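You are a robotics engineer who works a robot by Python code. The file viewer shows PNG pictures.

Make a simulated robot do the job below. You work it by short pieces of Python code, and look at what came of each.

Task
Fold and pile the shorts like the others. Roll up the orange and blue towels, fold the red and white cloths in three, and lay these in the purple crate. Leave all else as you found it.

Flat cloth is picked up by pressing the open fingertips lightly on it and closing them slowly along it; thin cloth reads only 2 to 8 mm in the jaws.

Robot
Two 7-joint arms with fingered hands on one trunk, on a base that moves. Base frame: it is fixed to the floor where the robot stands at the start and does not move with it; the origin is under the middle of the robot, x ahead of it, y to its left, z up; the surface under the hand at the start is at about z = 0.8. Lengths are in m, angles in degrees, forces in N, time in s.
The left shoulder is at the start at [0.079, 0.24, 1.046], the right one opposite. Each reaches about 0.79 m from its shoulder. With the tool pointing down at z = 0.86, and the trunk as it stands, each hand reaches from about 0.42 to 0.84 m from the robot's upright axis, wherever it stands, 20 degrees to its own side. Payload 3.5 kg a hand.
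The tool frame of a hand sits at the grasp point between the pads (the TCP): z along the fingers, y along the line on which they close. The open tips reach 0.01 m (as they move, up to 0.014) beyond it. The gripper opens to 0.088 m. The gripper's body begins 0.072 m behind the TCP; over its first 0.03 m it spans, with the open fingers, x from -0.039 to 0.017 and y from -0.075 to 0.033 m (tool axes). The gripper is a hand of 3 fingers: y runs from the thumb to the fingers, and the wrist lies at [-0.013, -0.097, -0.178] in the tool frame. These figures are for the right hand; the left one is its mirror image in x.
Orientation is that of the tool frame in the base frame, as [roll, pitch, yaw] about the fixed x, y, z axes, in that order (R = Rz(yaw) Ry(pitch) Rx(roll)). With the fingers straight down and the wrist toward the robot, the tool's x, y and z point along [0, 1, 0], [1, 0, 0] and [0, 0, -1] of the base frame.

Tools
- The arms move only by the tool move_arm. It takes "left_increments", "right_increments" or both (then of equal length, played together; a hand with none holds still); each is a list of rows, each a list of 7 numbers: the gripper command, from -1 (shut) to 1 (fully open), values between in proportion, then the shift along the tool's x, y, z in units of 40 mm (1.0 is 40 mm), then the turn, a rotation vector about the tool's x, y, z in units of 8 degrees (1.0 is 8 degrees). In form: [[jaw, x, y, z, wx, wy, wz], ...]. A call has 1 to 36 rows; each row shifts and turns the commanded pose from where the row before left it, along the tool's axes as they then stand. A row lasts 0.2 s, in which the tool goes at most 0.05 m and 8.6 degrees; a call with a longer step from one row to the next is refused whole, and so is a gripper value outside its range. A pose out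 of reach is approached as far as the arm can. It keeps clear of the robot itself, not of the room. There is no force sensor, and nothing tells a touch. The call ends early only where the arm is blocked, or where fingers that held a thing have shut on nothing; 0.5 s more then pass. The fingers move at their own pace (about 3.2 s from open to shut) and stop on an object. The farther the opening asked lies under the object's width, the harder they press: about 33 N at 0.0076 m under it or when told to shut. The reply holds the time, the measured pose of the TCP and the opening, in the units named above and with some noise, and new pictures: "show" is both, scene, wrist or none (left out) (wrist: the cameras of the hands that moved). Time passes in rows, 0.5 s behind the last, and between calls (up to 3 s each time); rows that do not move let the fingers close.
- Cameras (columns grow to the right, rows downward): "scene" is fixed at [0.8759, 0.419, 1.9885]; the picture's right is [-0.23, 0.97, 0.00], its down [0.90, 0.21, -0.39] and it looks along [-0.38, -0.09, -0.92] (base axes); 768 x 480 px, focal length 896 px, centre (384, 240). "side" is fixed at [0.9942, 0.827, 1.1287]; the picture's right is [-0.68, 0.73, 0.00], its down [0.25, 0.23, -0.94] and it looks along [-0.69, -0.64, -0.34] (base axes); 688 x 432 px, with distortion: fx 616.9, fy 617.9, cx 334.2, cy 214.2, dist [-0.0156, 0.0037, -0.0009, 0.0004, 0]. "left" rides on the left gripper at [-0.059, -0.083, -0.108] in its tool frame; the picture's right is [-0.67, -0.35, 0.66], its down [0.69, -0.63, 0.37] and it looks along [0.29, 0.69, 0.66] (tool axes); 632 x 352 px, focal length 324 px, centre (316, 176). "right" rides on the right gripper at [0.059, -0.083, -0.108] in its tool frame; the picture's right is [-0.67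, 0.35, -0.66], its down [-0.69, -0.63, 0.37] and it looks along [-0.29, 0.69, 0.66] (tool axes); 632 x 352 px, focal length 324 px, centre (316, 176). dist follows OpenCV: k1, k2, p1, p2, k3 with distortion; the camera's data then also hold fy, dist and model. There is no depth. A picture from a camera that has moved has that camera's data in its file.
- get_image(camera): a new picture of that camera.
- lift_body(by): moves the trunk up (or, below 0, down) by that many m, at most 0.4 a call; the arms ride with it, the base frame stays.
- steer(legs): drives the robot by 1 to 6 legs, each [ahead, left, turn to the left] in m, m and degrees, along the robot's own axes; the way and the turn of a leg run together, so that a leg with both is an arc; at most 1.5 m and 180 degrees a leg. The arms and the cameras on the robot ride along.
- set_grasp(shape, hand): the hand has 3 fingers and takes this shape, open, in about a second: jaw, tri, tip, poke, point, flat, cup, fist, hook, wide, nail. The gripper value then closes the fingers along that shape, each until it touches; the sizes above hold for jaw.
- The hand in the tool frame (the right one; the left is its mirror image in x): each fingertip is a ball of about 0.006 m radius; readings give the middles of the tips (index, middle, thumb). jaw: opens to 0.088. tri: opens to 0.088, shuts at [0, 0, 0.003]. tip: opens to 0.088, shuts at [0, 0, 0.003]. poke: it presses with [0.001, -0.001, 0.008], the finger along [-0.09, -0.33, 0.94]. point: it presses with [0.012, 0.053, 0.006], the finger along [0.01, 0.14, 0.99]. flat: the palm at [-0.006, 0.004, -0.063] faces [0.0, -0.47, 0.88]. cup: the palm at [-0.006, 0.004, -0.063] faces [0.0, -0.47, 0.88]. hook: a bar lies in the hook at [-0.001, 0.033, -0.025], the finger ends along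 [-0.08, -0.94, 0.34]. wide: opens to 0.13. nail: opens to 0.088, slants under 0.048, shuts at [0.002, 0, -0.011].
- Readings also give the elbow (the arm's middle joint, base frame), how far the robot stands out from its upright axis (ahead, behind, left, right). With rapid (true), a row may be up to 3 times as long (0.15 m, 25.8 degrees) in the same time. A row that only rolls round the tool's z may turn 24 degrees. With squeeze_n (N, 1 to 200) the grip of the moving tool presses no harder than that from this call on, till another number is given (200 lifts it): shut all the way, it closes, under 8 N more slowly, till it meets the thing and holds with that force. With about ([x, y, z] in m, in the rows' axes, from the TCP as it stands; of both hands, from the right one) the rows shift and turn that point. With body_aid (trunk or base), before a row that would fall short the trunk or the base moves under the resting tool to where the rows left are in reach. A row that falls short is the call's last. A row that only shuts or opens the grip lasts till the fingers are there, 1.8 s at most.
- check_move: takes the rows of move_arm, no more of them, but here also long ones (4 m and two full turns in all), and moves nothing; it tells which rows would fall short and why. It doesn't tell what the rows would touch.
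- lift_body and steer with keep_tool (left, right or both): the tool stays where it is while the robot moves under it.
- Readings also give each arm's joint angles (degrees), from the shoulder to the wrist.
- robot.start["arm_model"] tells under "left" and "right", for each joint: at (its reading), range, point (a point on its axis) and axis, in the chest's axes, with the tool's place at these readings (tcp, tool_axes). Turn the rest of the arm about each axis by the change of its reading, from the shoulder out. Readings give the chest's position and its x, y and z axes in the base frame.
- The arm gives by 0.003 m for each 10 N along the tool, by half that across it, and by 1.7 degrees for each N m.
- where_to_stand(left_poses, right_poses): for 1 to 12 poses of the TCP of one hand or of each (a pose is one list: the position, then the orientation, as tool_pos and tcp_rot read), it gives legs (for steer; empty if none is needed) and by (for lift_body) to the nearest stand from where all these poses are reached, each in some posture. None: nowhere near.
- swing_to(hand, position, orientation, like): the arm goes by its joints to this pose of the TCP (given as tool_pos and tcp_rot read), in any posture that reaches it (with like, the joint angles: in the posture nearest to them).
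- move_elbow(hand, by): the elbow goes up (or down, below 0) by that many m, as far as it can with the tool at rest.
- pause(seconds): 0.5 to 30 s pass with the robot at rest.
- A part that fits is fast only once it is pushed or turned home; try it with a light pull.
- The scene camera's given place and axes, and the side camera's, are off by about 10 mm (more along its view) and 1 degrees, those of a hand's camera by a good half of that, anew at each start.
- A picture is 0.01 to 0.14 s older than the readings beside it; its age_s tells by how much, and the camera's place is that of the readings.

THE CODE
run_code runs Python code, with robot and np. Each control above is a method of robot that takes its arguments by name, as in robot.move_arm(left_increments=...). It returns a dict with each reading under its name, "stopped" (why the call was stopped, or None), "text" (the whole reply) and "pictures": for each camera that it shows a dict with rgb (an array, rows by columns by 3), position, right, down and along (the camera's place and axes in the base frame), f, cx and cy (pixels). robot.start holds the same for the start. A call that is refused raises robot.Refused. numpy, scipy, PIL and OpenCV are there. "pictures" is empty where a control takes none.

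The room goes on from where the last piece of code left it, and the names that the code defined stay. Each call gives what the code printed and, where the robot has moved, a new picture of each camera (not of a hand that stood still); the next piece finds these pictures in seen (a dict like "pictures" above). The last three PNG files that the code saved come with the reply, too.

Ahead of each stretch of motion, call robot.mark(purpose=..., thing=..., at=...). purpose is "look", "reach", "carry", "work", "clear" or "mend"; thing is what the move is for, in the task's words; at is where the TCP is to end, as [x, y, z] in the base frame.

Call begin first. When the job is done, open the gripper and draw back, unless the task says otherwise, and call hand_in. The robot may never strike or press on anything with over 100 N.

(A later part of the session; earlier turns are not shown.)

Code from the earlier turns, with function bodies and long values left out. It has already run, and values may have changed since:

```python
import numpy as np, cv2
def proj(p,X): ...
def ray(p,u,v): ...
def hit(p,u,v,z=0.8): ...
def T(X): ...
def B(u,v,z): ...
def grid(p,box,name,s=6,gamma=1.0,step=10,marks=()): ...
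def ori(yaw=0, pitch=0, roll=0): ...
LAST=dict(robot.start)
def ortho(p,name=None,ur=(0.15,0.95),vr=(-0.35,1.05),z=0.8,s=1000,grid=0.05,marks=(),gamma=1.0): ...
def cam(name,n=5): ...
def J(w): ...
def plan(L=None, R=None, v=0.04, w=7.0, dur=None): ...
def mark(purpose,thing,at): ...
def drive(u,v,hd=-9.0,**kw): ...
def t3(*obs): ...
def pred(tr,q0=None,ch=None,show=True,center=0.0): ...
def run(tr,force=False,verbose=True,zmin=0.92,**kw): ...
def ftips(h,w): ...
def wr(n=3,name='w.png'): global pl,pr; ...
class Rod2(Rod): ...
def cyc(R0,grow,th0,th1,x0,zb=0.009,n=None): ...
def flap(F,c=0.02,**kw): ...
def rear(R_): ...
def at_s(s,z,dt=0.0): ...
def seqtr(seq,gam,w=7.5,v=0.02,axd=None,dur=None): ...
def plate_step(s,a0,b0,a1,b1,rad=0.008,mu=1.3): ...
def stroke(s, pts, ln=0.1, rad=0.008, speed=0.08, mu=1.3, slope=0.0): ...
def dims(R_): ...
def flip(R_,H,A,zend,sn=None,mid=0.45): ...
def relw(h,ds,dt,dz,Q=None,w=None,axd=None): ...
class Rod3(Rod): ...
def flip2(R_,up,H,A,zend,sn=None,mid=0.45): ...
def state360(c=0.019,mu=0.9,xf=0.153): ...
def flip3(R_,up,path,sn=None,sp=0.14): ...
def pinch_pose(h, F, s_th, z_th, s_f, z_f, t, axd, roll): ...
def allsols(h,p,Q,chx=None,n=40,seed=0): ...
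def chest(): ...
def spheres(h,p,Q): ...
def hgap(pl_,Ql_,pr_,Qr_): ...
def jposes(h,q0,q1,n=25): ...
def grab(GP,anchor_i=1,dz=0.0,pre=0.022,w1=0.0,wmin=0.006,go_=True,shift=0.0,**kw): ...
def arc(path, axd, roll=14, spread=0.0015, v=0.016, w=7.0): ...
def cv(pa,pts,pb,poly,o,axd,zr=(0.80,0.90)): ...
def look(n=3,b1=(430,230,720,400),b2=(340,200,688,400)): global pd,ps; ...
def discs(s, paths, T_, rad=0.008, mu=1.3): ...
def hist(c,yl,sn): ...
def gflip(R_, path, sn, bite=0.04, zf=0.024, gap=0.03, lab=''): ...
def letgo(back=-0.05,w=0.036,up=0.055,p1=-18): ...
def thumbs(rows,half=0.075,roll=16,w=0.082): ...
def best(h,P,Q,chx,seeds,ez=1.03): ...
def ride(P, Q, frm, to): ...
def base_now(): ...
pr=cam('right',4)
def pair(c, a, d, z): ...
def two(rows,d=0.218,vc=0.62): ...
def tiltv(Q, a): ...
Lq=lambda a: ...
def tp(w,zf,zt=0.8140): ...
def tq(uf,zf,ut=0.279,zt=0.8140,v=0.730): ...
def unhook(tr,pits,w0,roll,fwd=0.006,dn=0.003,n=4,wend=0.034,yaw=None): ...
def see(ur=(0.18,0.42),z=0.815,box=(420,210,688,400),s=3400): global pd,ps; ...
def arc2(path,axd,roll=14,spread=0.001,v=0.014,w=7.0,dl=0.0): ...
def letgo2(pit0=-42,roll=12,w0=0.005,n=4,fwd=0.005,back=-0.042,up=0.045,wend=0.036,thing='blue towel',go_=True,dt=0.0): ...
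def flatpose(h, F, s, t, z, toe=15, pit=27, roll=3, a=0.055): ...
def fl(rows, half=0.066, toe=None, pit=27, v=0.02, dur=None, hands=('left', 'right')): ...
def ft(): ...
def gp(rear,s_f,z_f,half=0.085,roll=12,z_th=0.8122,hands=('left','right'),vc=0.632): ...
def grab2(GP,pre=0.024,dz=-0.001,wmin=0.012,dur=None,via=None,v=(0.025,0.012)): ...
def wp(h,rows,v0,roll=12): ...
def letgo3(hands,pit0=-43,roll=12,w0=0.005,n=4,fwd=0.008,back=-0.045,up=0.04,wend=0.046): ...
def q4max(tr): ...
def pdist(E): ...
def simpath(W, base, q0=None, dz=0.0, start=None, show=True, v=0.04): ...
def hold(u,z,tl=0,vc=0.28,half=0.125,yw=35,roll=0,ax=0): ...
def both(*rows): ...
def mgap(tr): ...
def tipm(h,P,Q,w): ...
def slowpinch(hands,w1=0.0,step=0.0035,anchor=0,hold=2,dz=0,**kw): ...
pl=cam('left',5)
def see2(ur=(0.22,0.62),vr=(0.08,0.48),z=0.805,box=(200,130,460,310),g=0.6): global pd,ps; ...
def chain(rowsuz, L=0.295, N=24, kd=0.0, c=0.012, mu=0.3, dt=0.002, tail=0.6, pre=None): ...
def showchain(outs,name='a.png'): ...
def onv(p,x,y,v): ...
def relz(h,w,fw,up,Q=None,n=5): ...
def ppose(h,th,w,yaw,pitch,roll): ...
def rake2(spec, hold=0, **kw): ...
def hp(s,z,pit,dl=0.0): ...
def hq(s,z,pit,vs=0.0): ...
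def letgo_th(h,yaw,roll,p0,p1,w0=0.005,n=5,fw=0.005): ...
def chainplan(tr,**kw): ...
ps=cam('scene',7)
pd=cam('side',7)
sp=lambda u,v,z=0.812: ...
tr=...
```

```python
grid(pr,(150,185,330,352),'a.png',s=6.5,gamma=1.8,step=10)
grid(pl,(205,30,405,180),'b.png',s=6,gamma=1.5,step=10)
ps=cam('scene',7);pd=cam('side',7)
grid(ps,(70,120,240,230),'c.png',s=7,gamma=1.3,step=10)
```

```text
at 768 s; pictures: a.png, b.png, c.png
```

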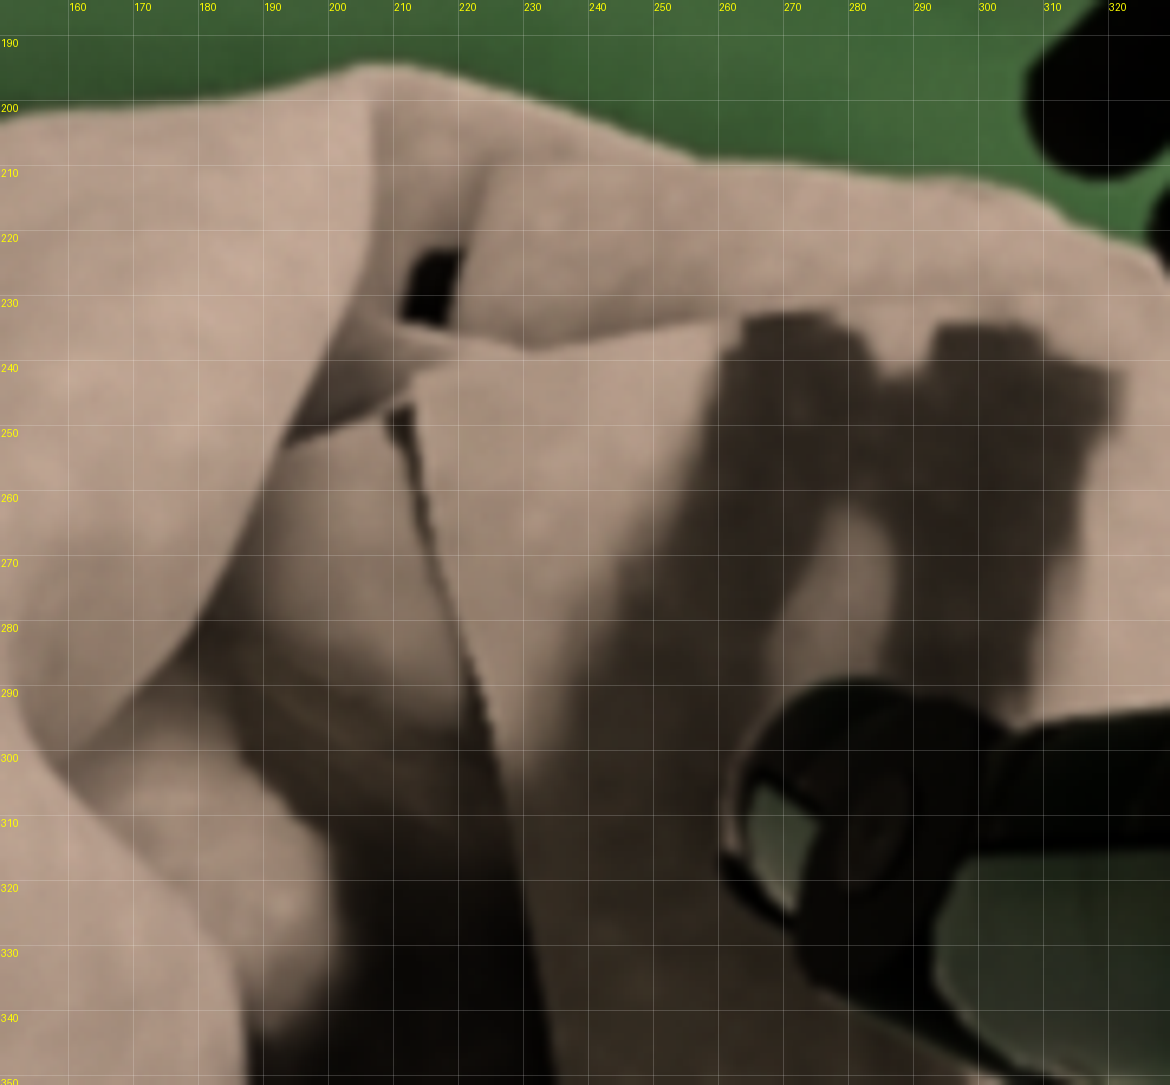

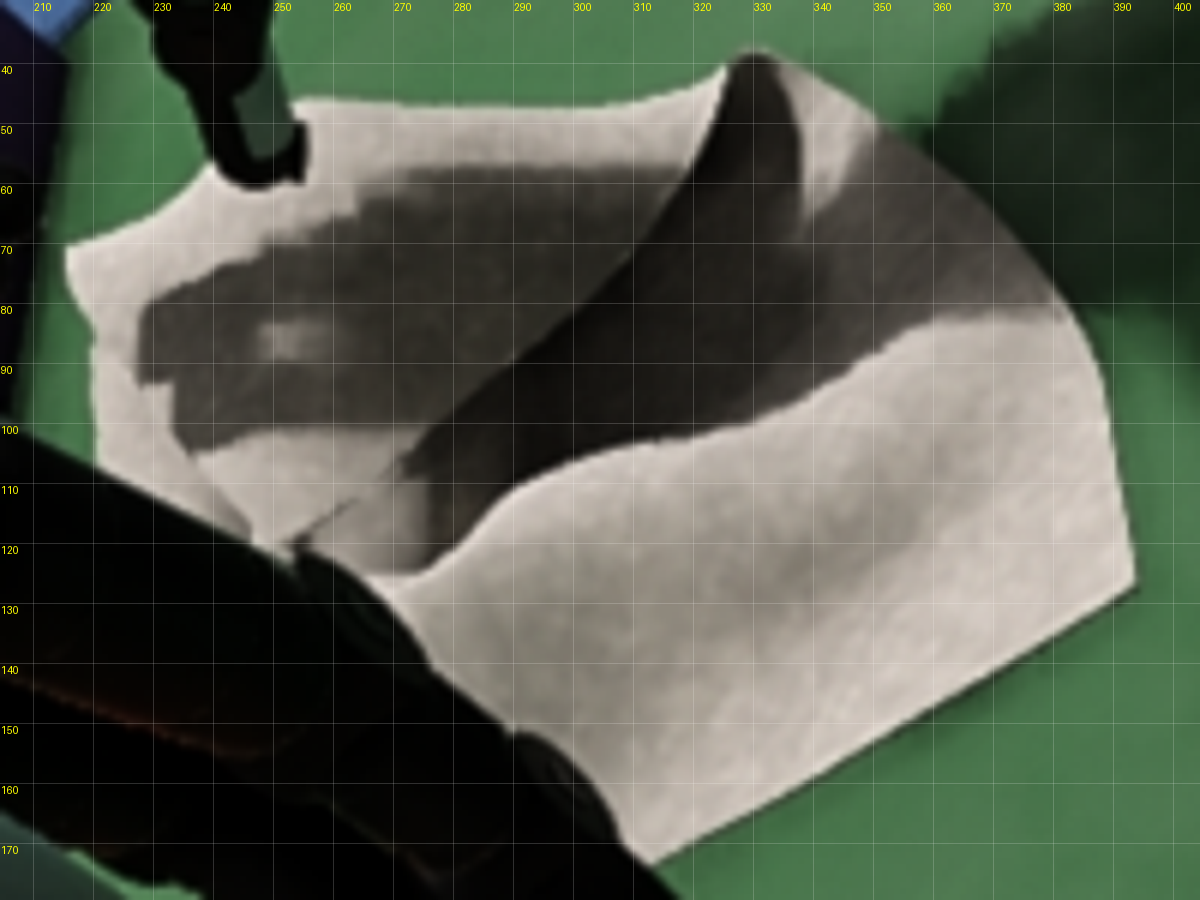

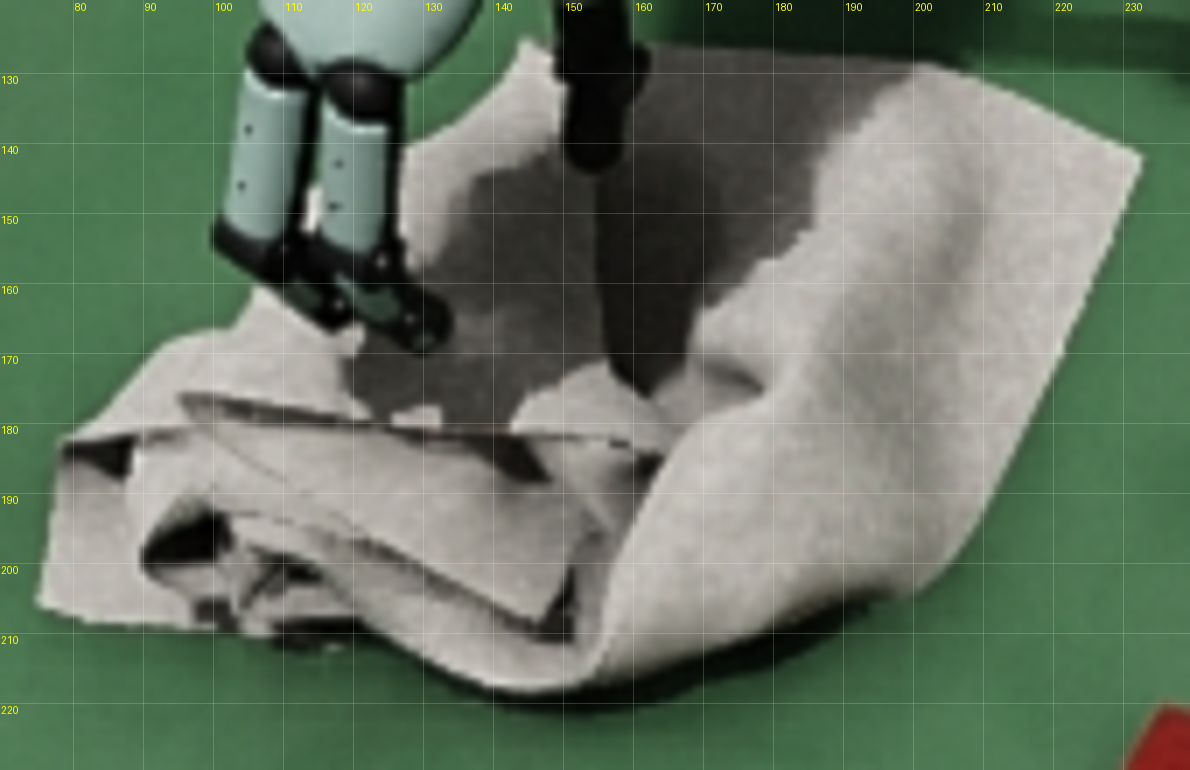

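```python
print('C3');C3=t3((pr,213,242),(ps,163,184));t3((pr,213,242),(pl,250,122))
def edge3(pa,pxa,pb,lb):
    # intersect rays of camera a with the plane through camera b and its image line lb
    n=np.cross(ray(pb,*lb[0]),ray(pb,*lb[1]));o=pa['position'];out=[]
    for q in pxa:
        d=ray(pa,*q);out.append(T(o+d*((pb['position']-o)@n)/(d@n)))
    return np.round(out,4)
print('near edge\n',edge3(pr,[(213,247),(218,275),(226,302),(235,350)],ps,[(163,183),(156,171)]))
print(edge3(pl,[(254,119),(272,105),(290,89),(310,71)],ps,[(157,171),(154,145)]))
print('far edge\n',edge3(pr,[(220,239),(232,238),(260,234),(280,232)],ps,[(155,182),(125,180)]))
print('pit');t3((pr,161,302),(ps,178,175))
print('hole');t3((pr,216,229),(ps,148,206))
print('C1',T(hit(pl,394,127.5,0.803)),T(hit(pl,387,88,0.808)),T(hit(pl,313,173,0.803)))
```

```text
C3
[0.394  0.0353 0.8423] [[-5.4, -0.5], [-1.8, -0.7]]
[0.3951 0.0325 0.8419] [[-0.0, 0.2], [-0.1, 0.0]]
near edge
 [[ 0.3896  0.0331  0.8468]
 [ 0.3821  0.0234  0.8373]
 [ 0.374   0.0128  0.83  ]
 [ 0.3596 -0.0058  0.8124]]
[[ 0.3921  0.0289  0.8397]
 [ 0.3753  0.0164  0.8328]
 [ 0.3567  0.0031  0.8272]
 [ 0.3355 -0.012   0.821 ]]
far edge
 [[0.3958 0.0308 0.846 ]
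 [0.3982 0.0253 0.8475]
 [0.4046 0.0124 0.8522]
 [0.4093 0.0022 0.8553]]
pit
[0.3664 0.0425 0.8235] [[-2.2, 0.1], [-0.6, -0.1]]
hole
[0.4234 0.0234 0.8137] [[2.5, 0.3], [1.0, 0.4]]
C1 [0.2778 0.088  0.803 ] [0.2727 0.0517 0.808 ] [0.3559 0.091  0.803 ]
at 768 s; pictures: none, as the robot has not moved
```

```python
print(edge3(ps,[(155,182),(145,181.3),(135,180.7),(120,179),(100,176)],pd,[(215,171),(176,150.5)]))
print(edge3(pl,[(245,118),(238,107),(233,99)],ps,[(155,182),(125,180)]))
Q3=ori(35,-6,3);w3=0.036
fm=np.array([0.4066,0.008,0.8415])+0.012*np.array([np.cos(np.radians(35)),np.sin(np.radians(35)),0])
P3=T(B(*fm)-Q3@ftips('right',w3)[:2].mean(0));print(P3,[T(B(*P3)+Q3@t).round(4) for t in ftips('right',w3)])
tr=plan(R=[(P3+[0.002,0.001,0.03],Q3,J(w3)),(P3,None,None)],v=[0.02,0.008]);pred(tr);print(mgap(tr))
```

```text
[[ 0.3966  0.0277  0.8458]
 [ 0.4025  0.0161  0.8505]
 [ 0.4086  0.0048  0.8552]
 [ 0.4161 -0.0131  0.8614]
 [ 0.4248 -0.0377  0.8686]]
[[ 3.964e-01  3.000e-02  8.470e-01]
 [ 4.036e-01  1.290e-02  8.504e-01]
 [ 4.090e-01 -4.000e-04  8.530e-01]]
[0.3963 0.003  0.8468] [array([0.4123, 0.0205, 0.8421]), array([0.4206, 0.0092, 0.8408]), array([ 0.3765, -0.0107,  0.8473])]
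 pred right q [94, 27, -67, 78, 88, -77, 58] el end [ 0.21 -0.31  1.02] min z 1.02 v -0.31..-0.28 err 0.0001
0.05645054847306344
at 768 s; pictures: none, as the robot has not moved
```

```python
mark('reach','white cloth',P3)
r=run(tr)
wr(5,name='a.png')
r=rake2({'right':(0.020,1.0,0.0)})
wr(5)
pd=cam('side',7);grid(pd,(140,120,260,205),'b.png',s=9,gamma=1.0,step=10)
```

```text
t 771.1 base [-0.1965 -0.0423] -10.8 chest [-0.1426 -0.0445  1.0592]
  right [0.3963 0.0049 0.8467] err mm [ 0.   1.9 -0.1] 0.3 deg w 0.0358 tipz [0.8358 0.8339 0.8416] q [94, 27, -66, 79, 87, -78, 59] el [ 0.2  -0.31  1.02]
t 772.4 base [-0.1965 -0.0423] -10.8 chest [-0.1427 -0.0446  1.0592]
  right [0.3898 0.     0.8467] err mm [-0.3  1.4 -0.1] 0.2 deg w 0.0122 tipz [0.8376 0.8368 0.8408] q [93, 29, -66, 82, 87, -78, 60] el [ 0.2  -0.32  1.02]
at 773 s; pictures: scene, right, side, a.png, w.png, b.png
```

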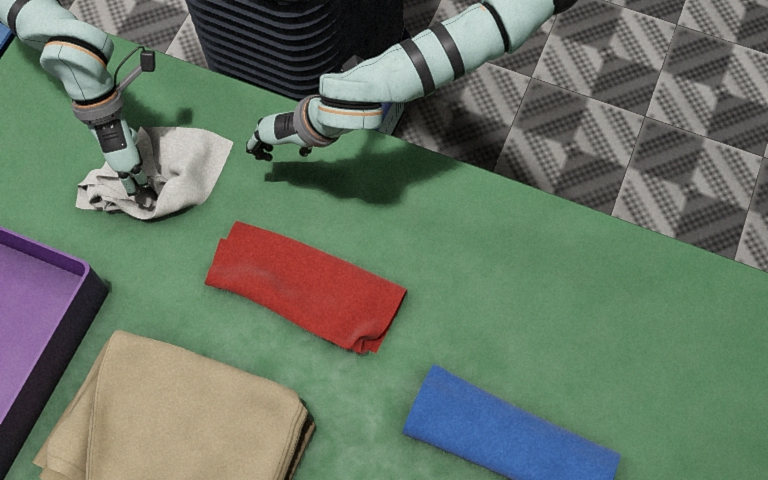

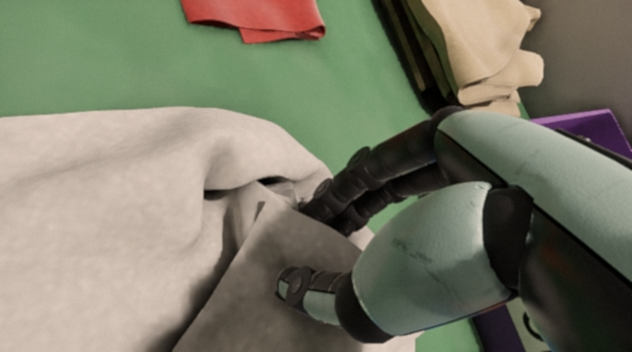

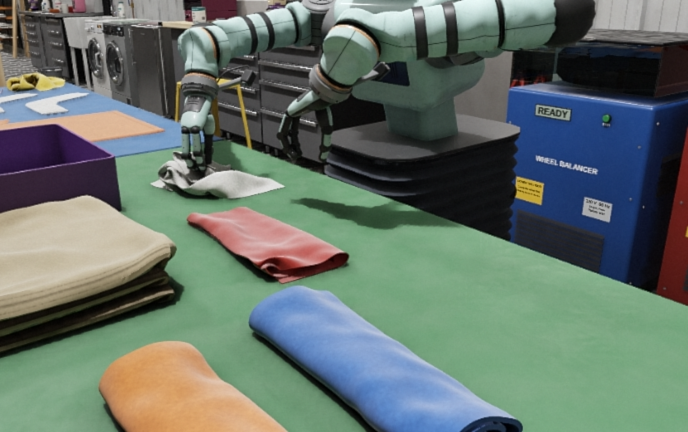

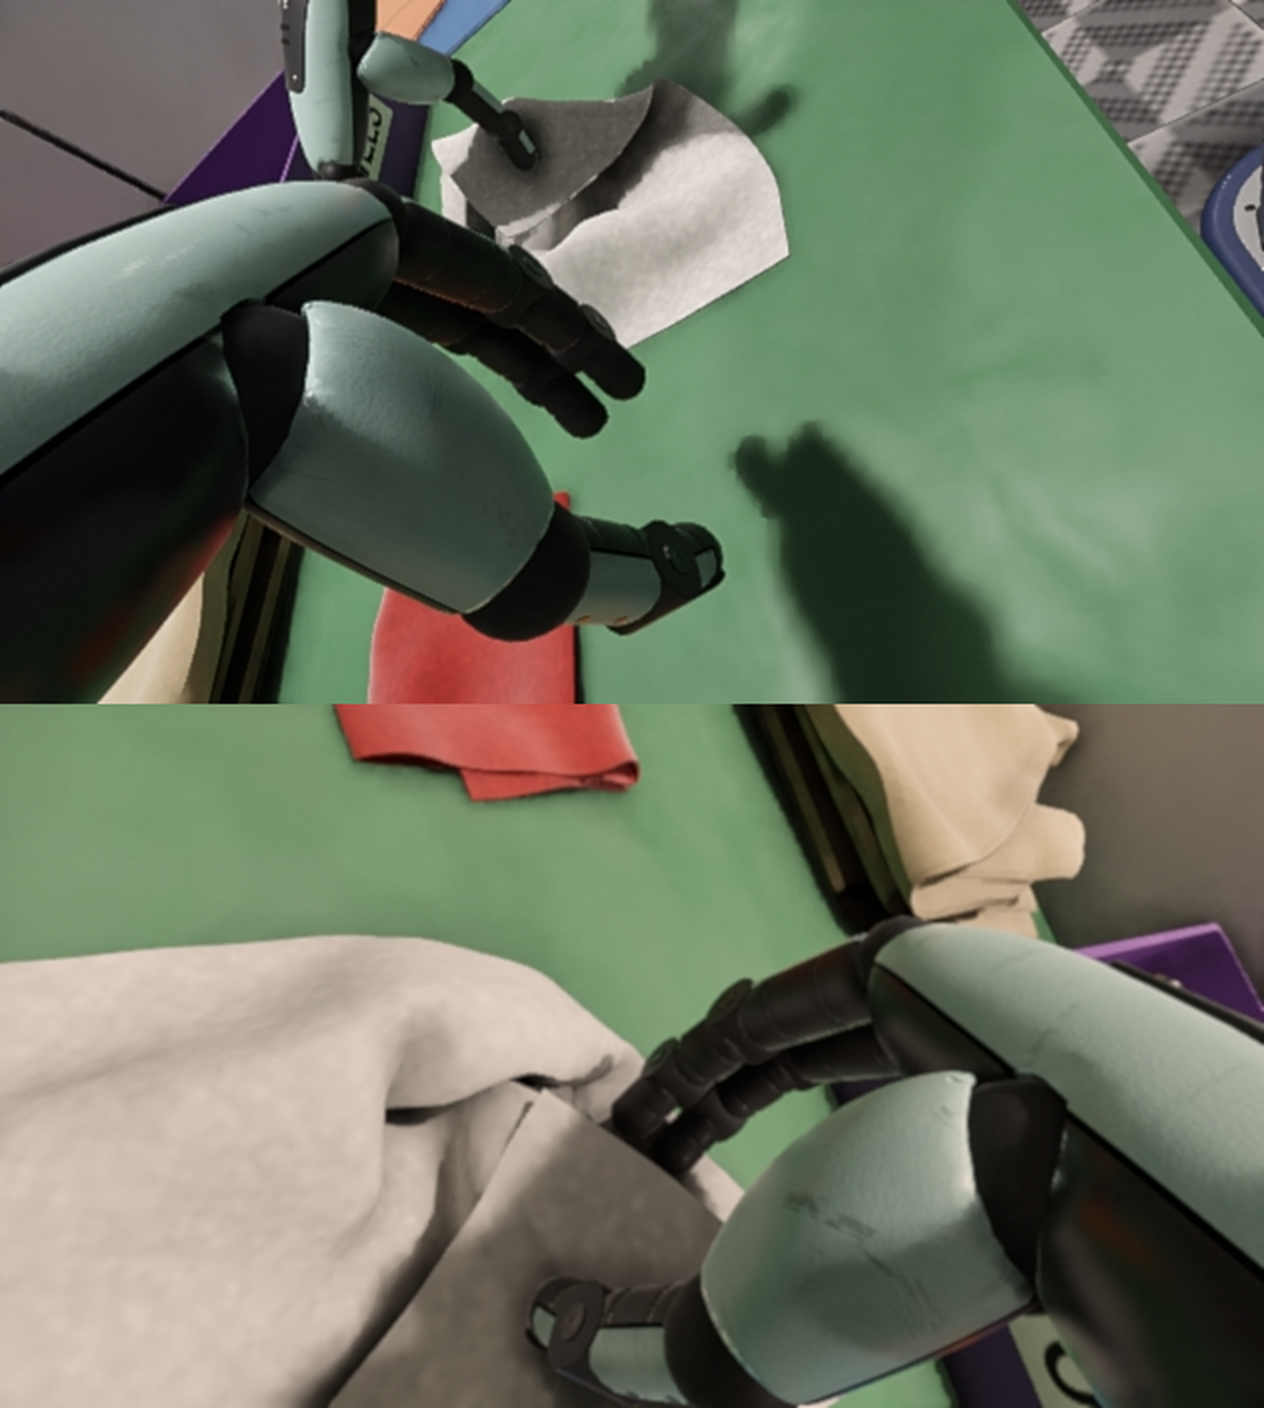

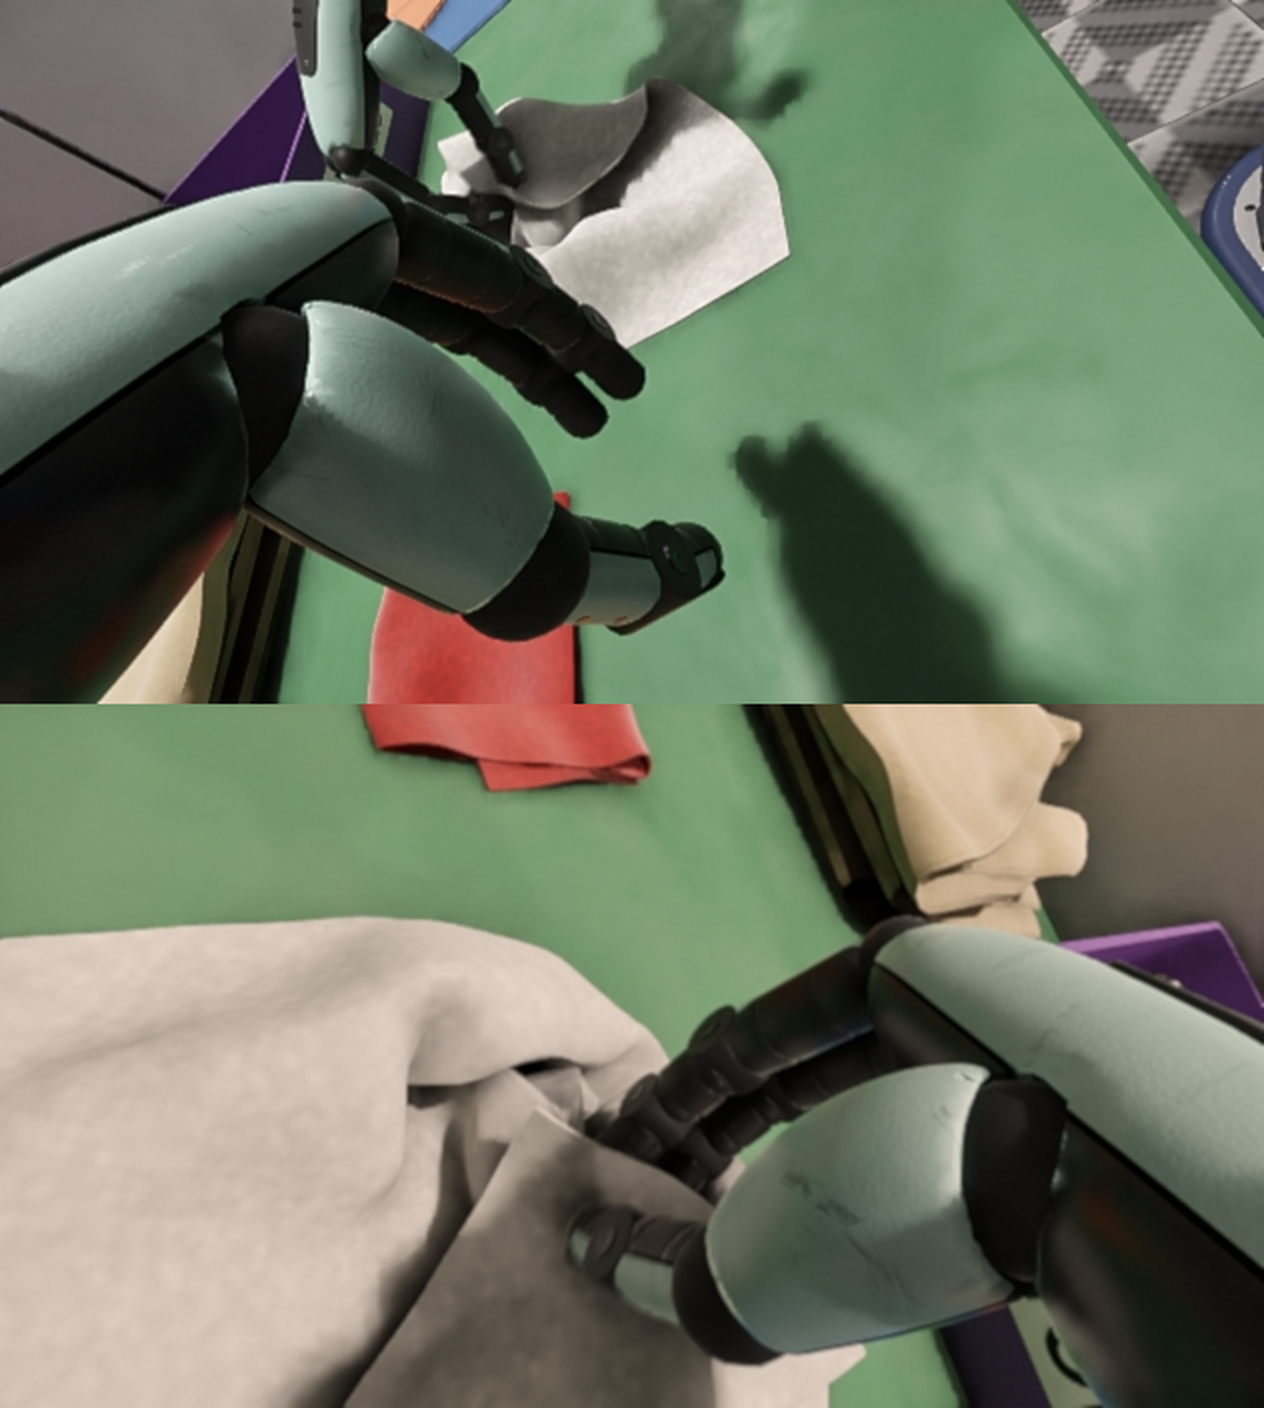

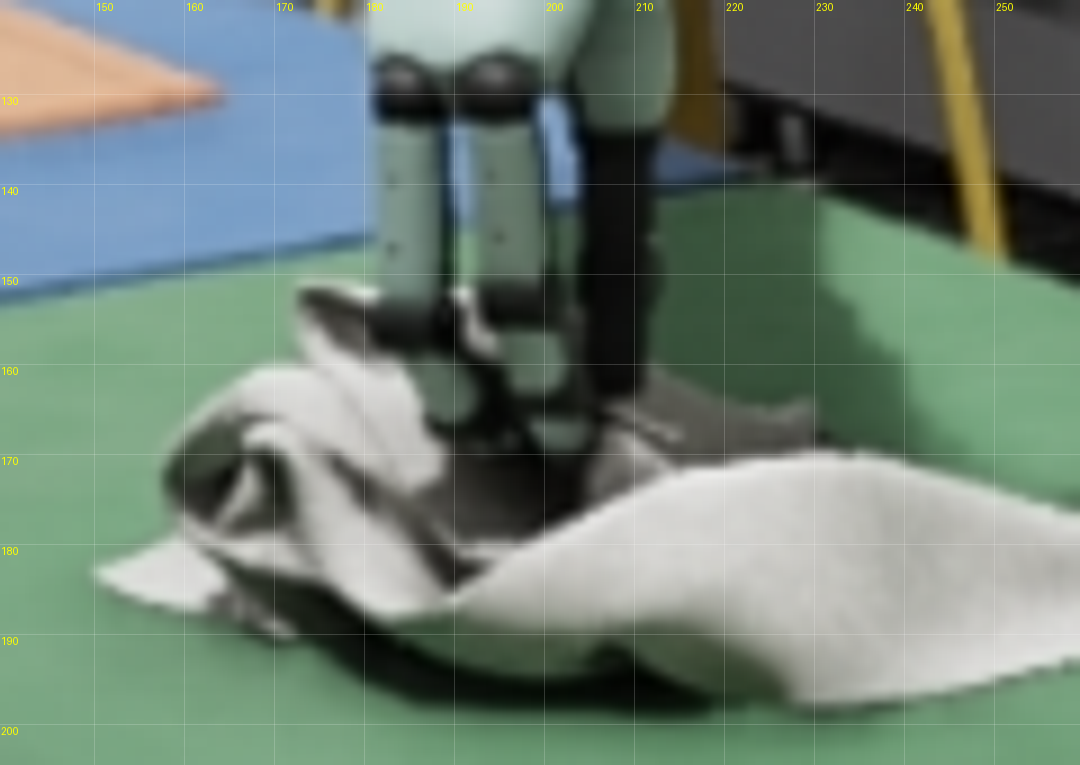

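```python
grid(pr,(220,160,380,300),'a.png',s=7.5,gamma=0.8,step=10)
grid(pl,(205,50,305,135),'b.png',s=11,gamma=0.7,step=10)
ps=cam('scene',7);grid(ps,(100,150,190,225),'c.png',s=12,gamma=0.7,step=10);print(LAST['right_fingertips'])
```

```text
[[0.0039, 0.0085, 0.0024], [-0.0099, 0.0096, 0.0024], [0.0006, -0.004, 0.0004]]
at 773 s; pictures: a.png, b.png, c.png
```

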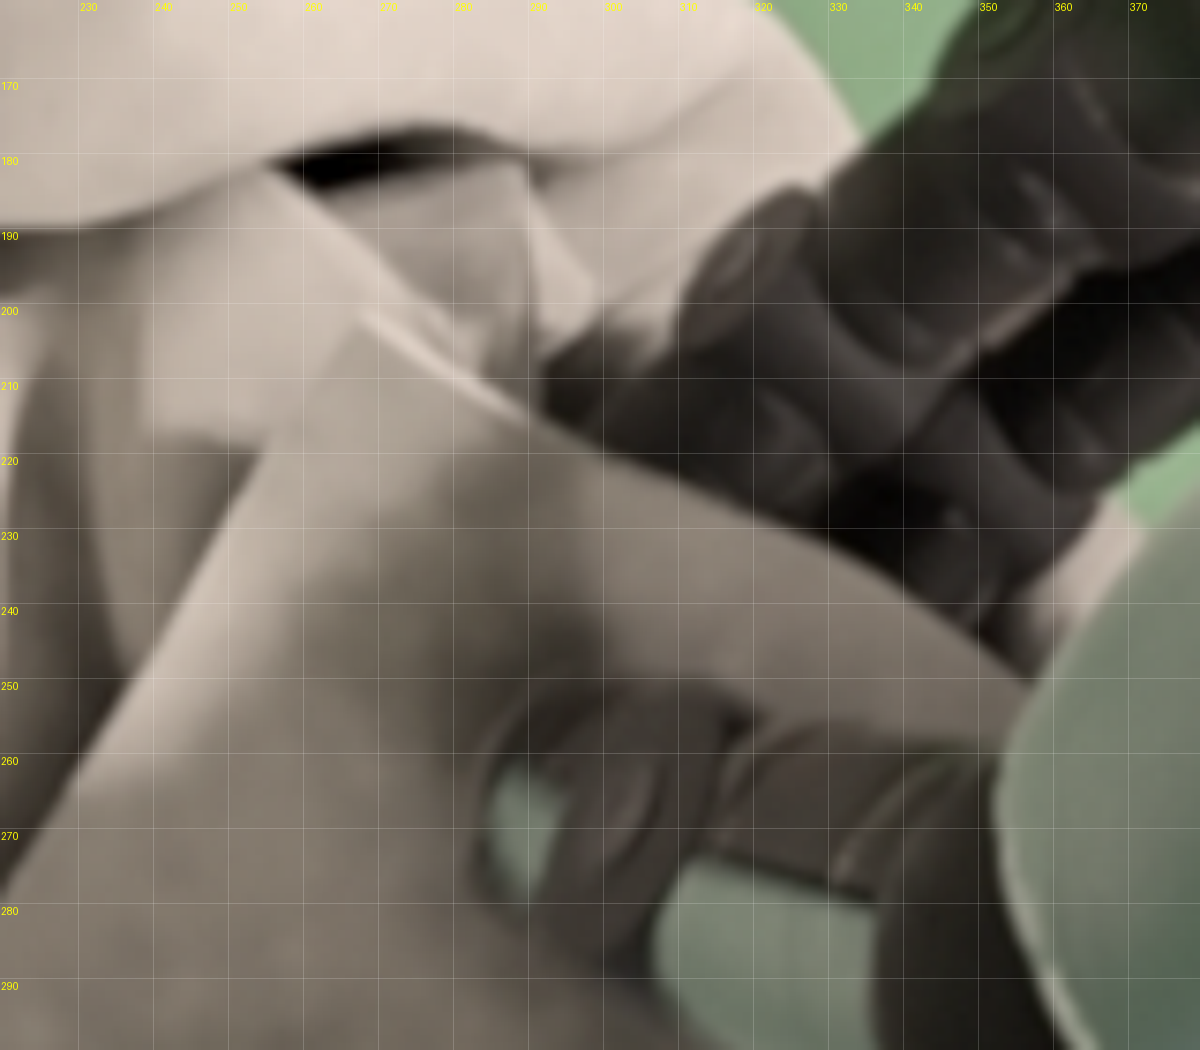

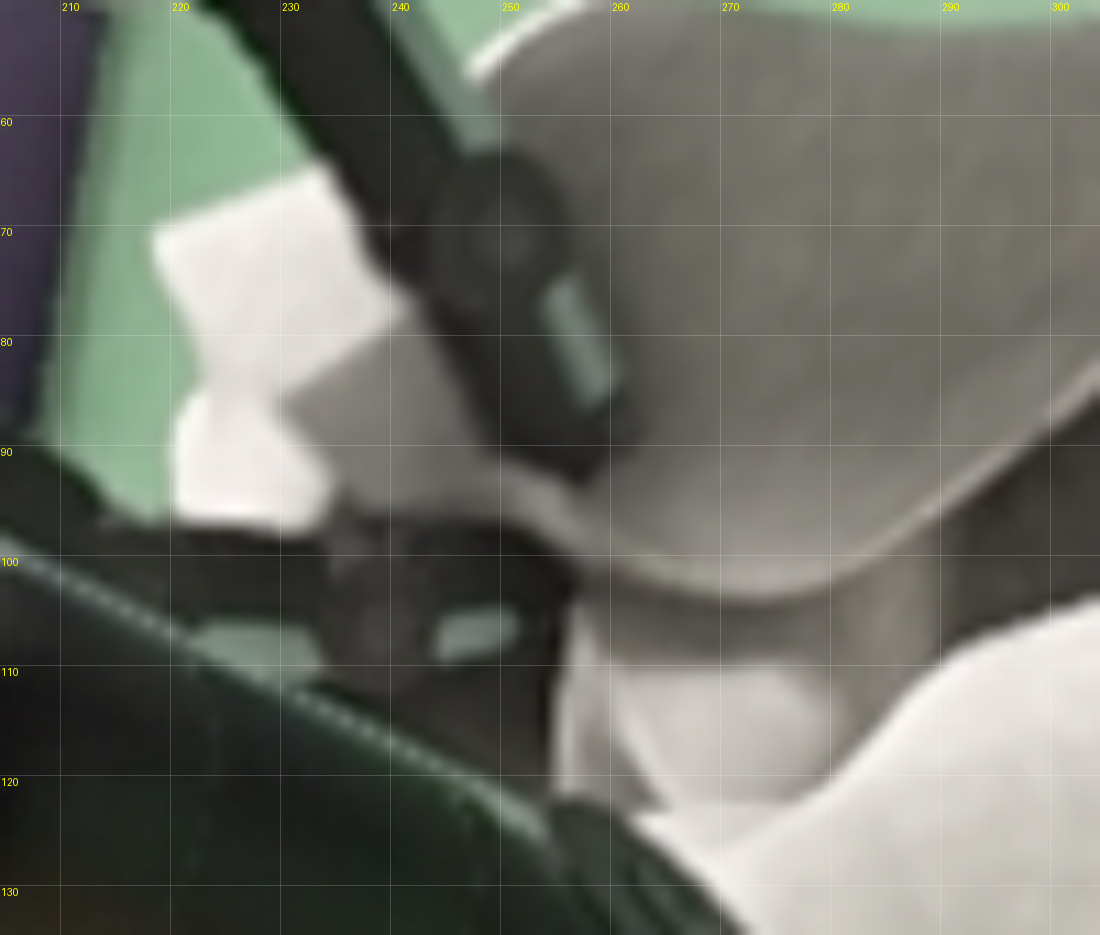

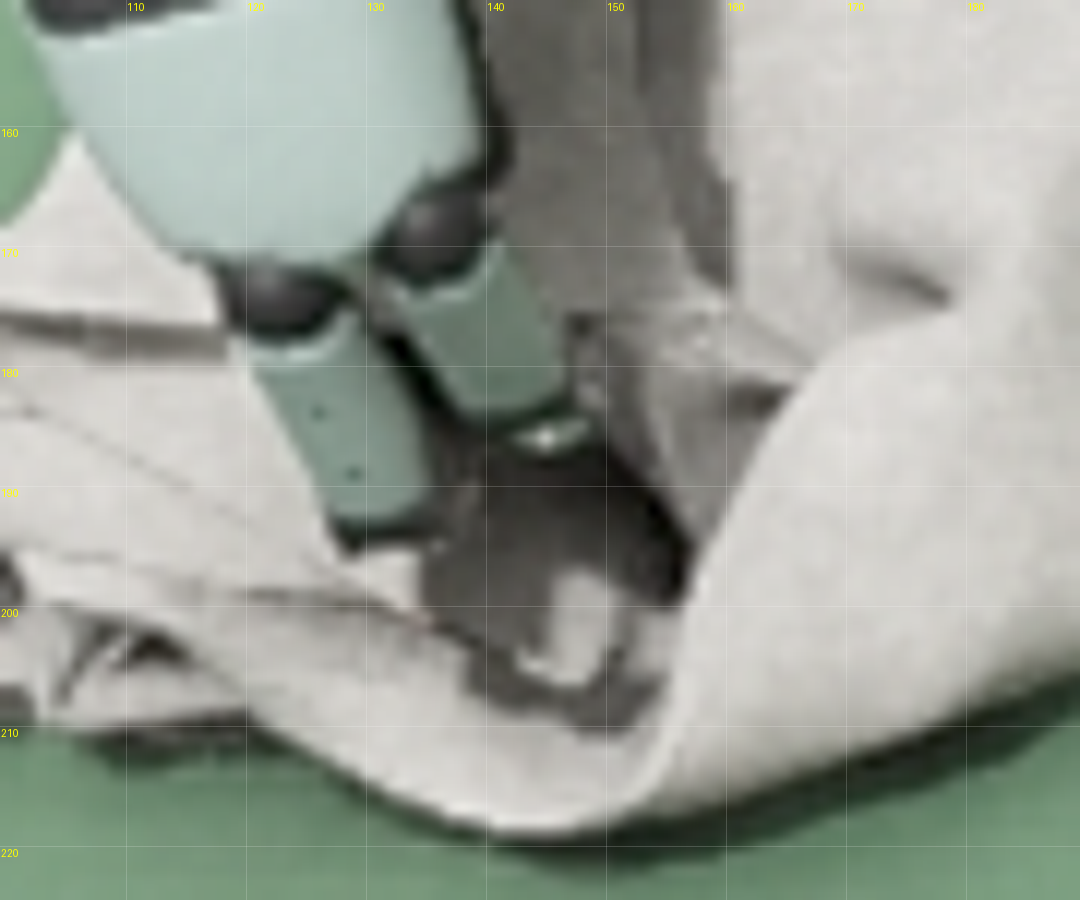

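```python
r=rake2({'right':(0.0,-0.1,0.002)},hold=2,squeeze_n=20)
mark('work','white cloth',(0.375,-0.115,0.905))
tr=plan(R=[((0.39,-0.012,0.885),ori(28,-4,3),None),((0.375,-0.115,0.905),ori(-10,0,6),None)],L=[((0.298,0.17,0.88),ori(-76,0,-3),J(0.034)),((0.295,0.07,0.865),ori(-85,0,0),None)],v=0.02)
pred(tr);print(mgap(tr),q4max(tr))
if mgap(tr)>0.025: r=run(tr)
wr(5);ps=cam('scene',5)
ortho(ps,'a.png',(0.24,0.50),(-0.14,0.12),0.806,4400,gamma=1.1,grid=0.02)
```

```text
t 775.3 base [-0.1965 -0.0423] -10.8 chest [-0.1427 -0.0445  1.0592]
  right [3.907e-01 4.000e-04 8.483e-01] err mm [-0.1  1.2 -0.5] 0.2 deg w 0.0038 tipz [0.8389 0.8403 0.8427] q [93, 29, -66, 81, 88, -78, 59] el [ 0.2  -0.32  1.02]
 pred left q [82, 72, -65, 113, 124, -62, -14] el end [0.14 0.4  1.06] min z 1.06 v 0.40..0.45 err 0.0003
 pred right q [99, 48, -72, 107, 87, -100, 123] el end [ 0.19 -0.4   1.08] min z 1.03 v -0.40..-0.32 err 0.0001
0.09112907779972466 {'left': np.float64(112.8), 'right': np.float64(106.6)}
t 777.9 base [-0.1965 -0.0423] -10.8 chest [-0.143  -0.0453  1.06  ]
  left [0.2953 0.0705 0.8648] err mm [ 0.3  0.5 -0.2] 0.3 deg w 0.0346 tipz [0.8555 0.8561 0.857 ] q [82, 72, -66, 113, 124, -61, -14] el [0.13 0.4  1.07]
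  right [ 0.3747 -0.1146  0.9048] err mm [-0.3  0.4 -0.2] 0.1 deg w 0.0003 tipz [0.8961 0.8952 0.8986] q [100, 48, -73, 108, 87, -100, 124] el [ 0.18 -0.4   1.09]
at 778 s; pictures: scene, right, left, side, w.png, a.png
```

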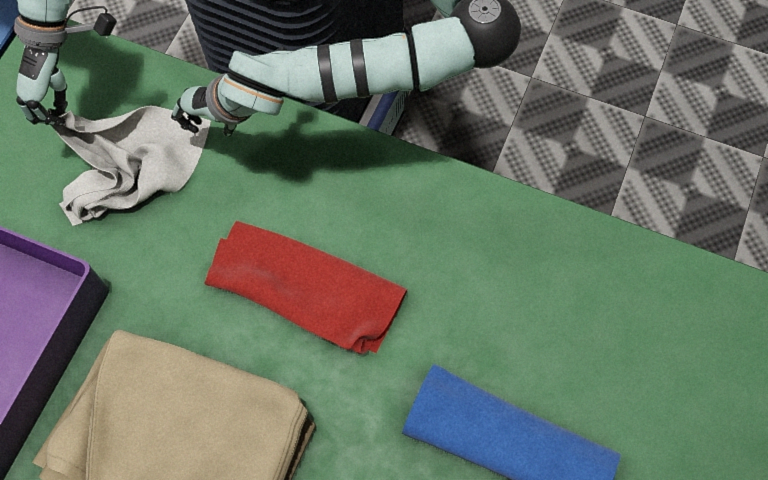

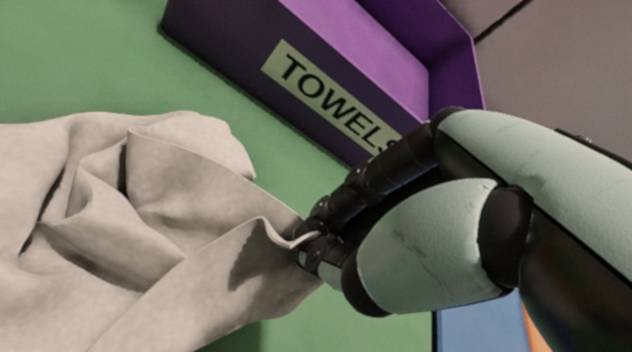

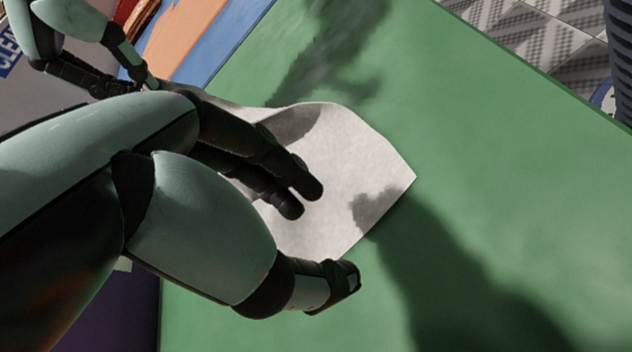

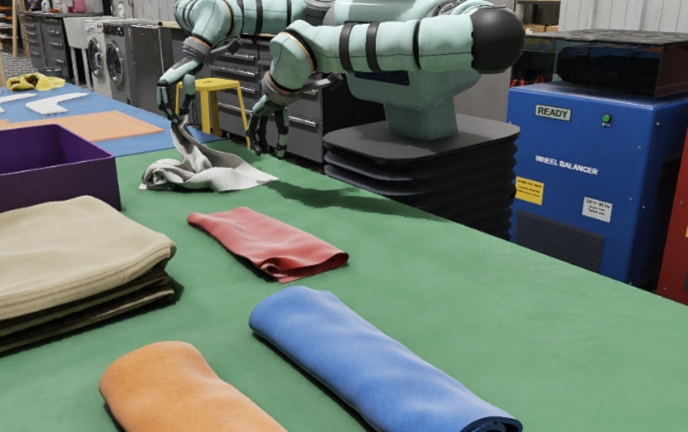

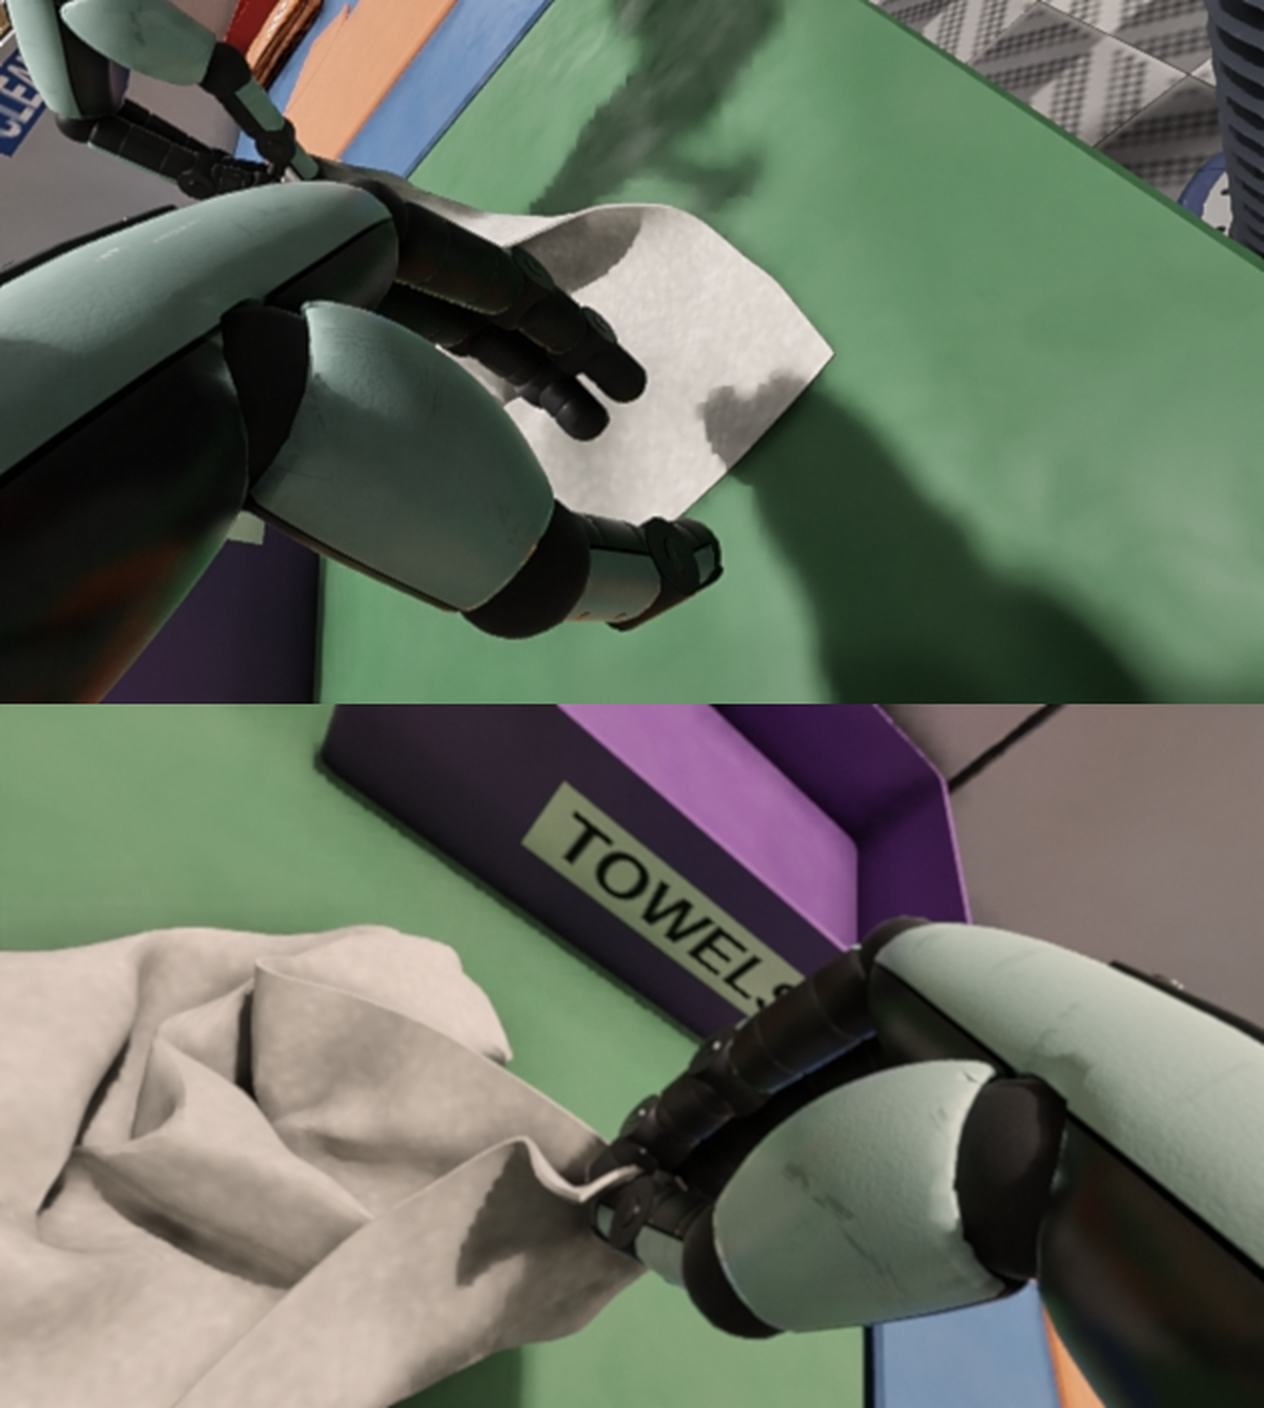

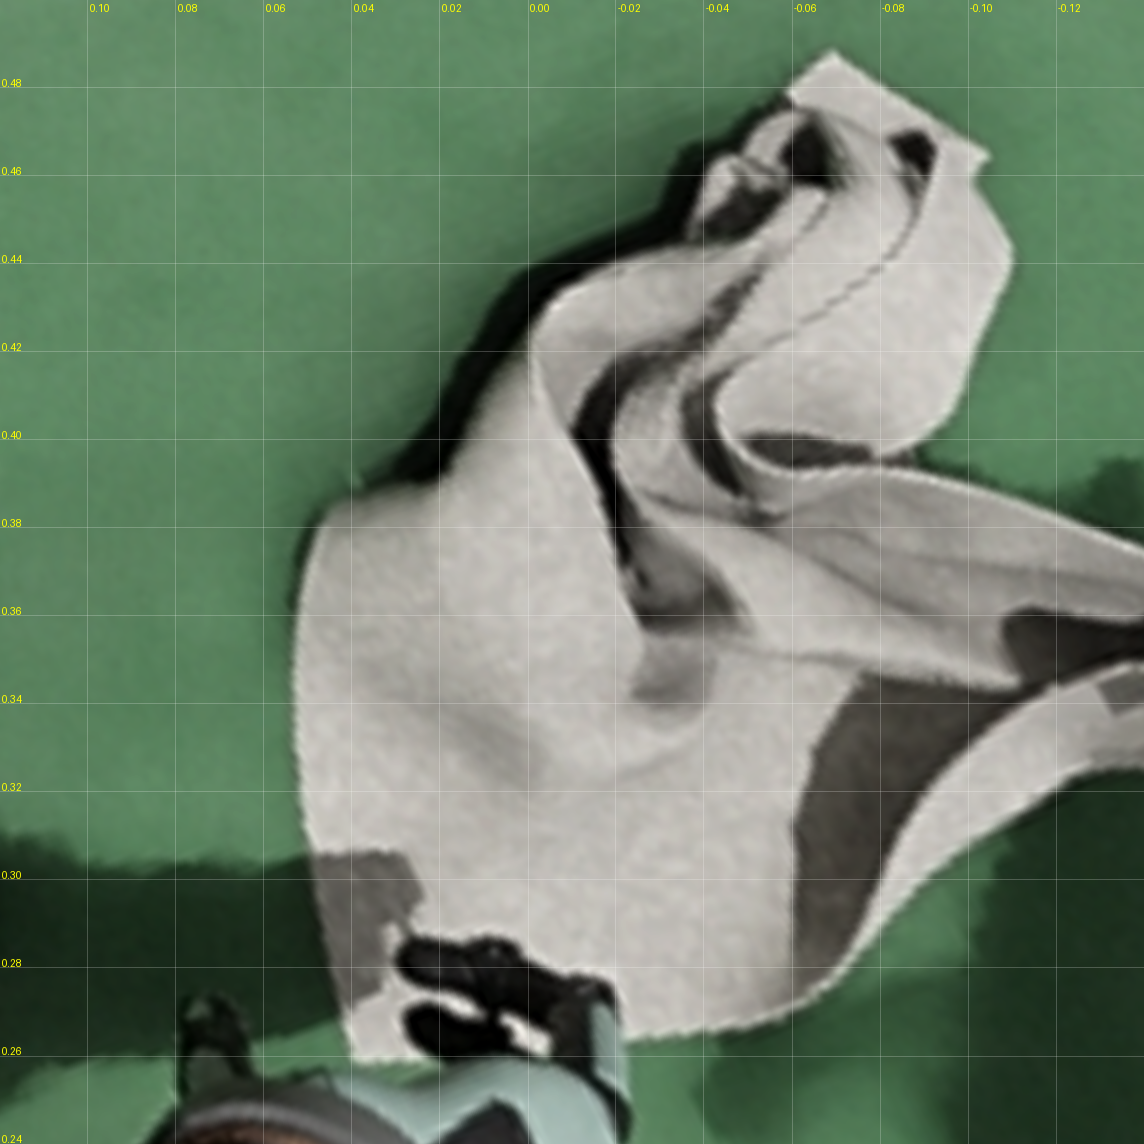

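```python
print(T(hit(pl,417,177,0.804)),T(hit(pl,385,135,0.804)),T(hit(pl,345,255,0.804)))
PC=(0.2745,0.0135);Q=ori(-86,0.7)
mark('reach','white cloth',(*PC,0.8103))
tr=plan(L=[((*PC,0.832),Q,J(0.038)),((*PC,0.8103),None,None)],v=[0.02,0.008]);pred(tr);print(mgap(tr))
r=run(tr)
wr(name='a.png')
r=slowpinch(('left',),w1=0.021,hold=0)
wr()
```

```text
[0.2566 0.0403 0.804 ] [ 0.2577 -0.001   0.804 ] [0.3195 0.0533 0.804 ]
 pred left q [79, 62, -70, 114, 108, -54, -6] el end [0.16 0.37 1.03] min z 1.03 v 0.37..0.40 err 0.0001
0.08085763194963835
t 779.9 base [-0.1965 -0.0423] -10.8 chest [-0.1432 -0.0455  1.0601]
  left [0.2744 0.0136 0.8111] err mm [-0.1  0.1  0.8] 0.2 deg w 0.0378 tipz [0.8029 0.8021 0.8025] q [81, 63, -72, 114, 108, -54, -5] el [0.16 0.37 1.03]
t 781.8 base [-0.1965 -0.0423] -10.8 chest [-0.1431 -0.0455  1.0601]
  left [0.2746 0.0137 0.8107] err mm [0.1 0.2 0.4] 0.1 deg w 0.0192 tipz [0.8019 0.8017 0.8028] q [80, 63, -72, 114, 108, -53, -6] el [0.16 0.37 1.03]
at 782 s; pictures: scene, left, side, a.png, w.png
```

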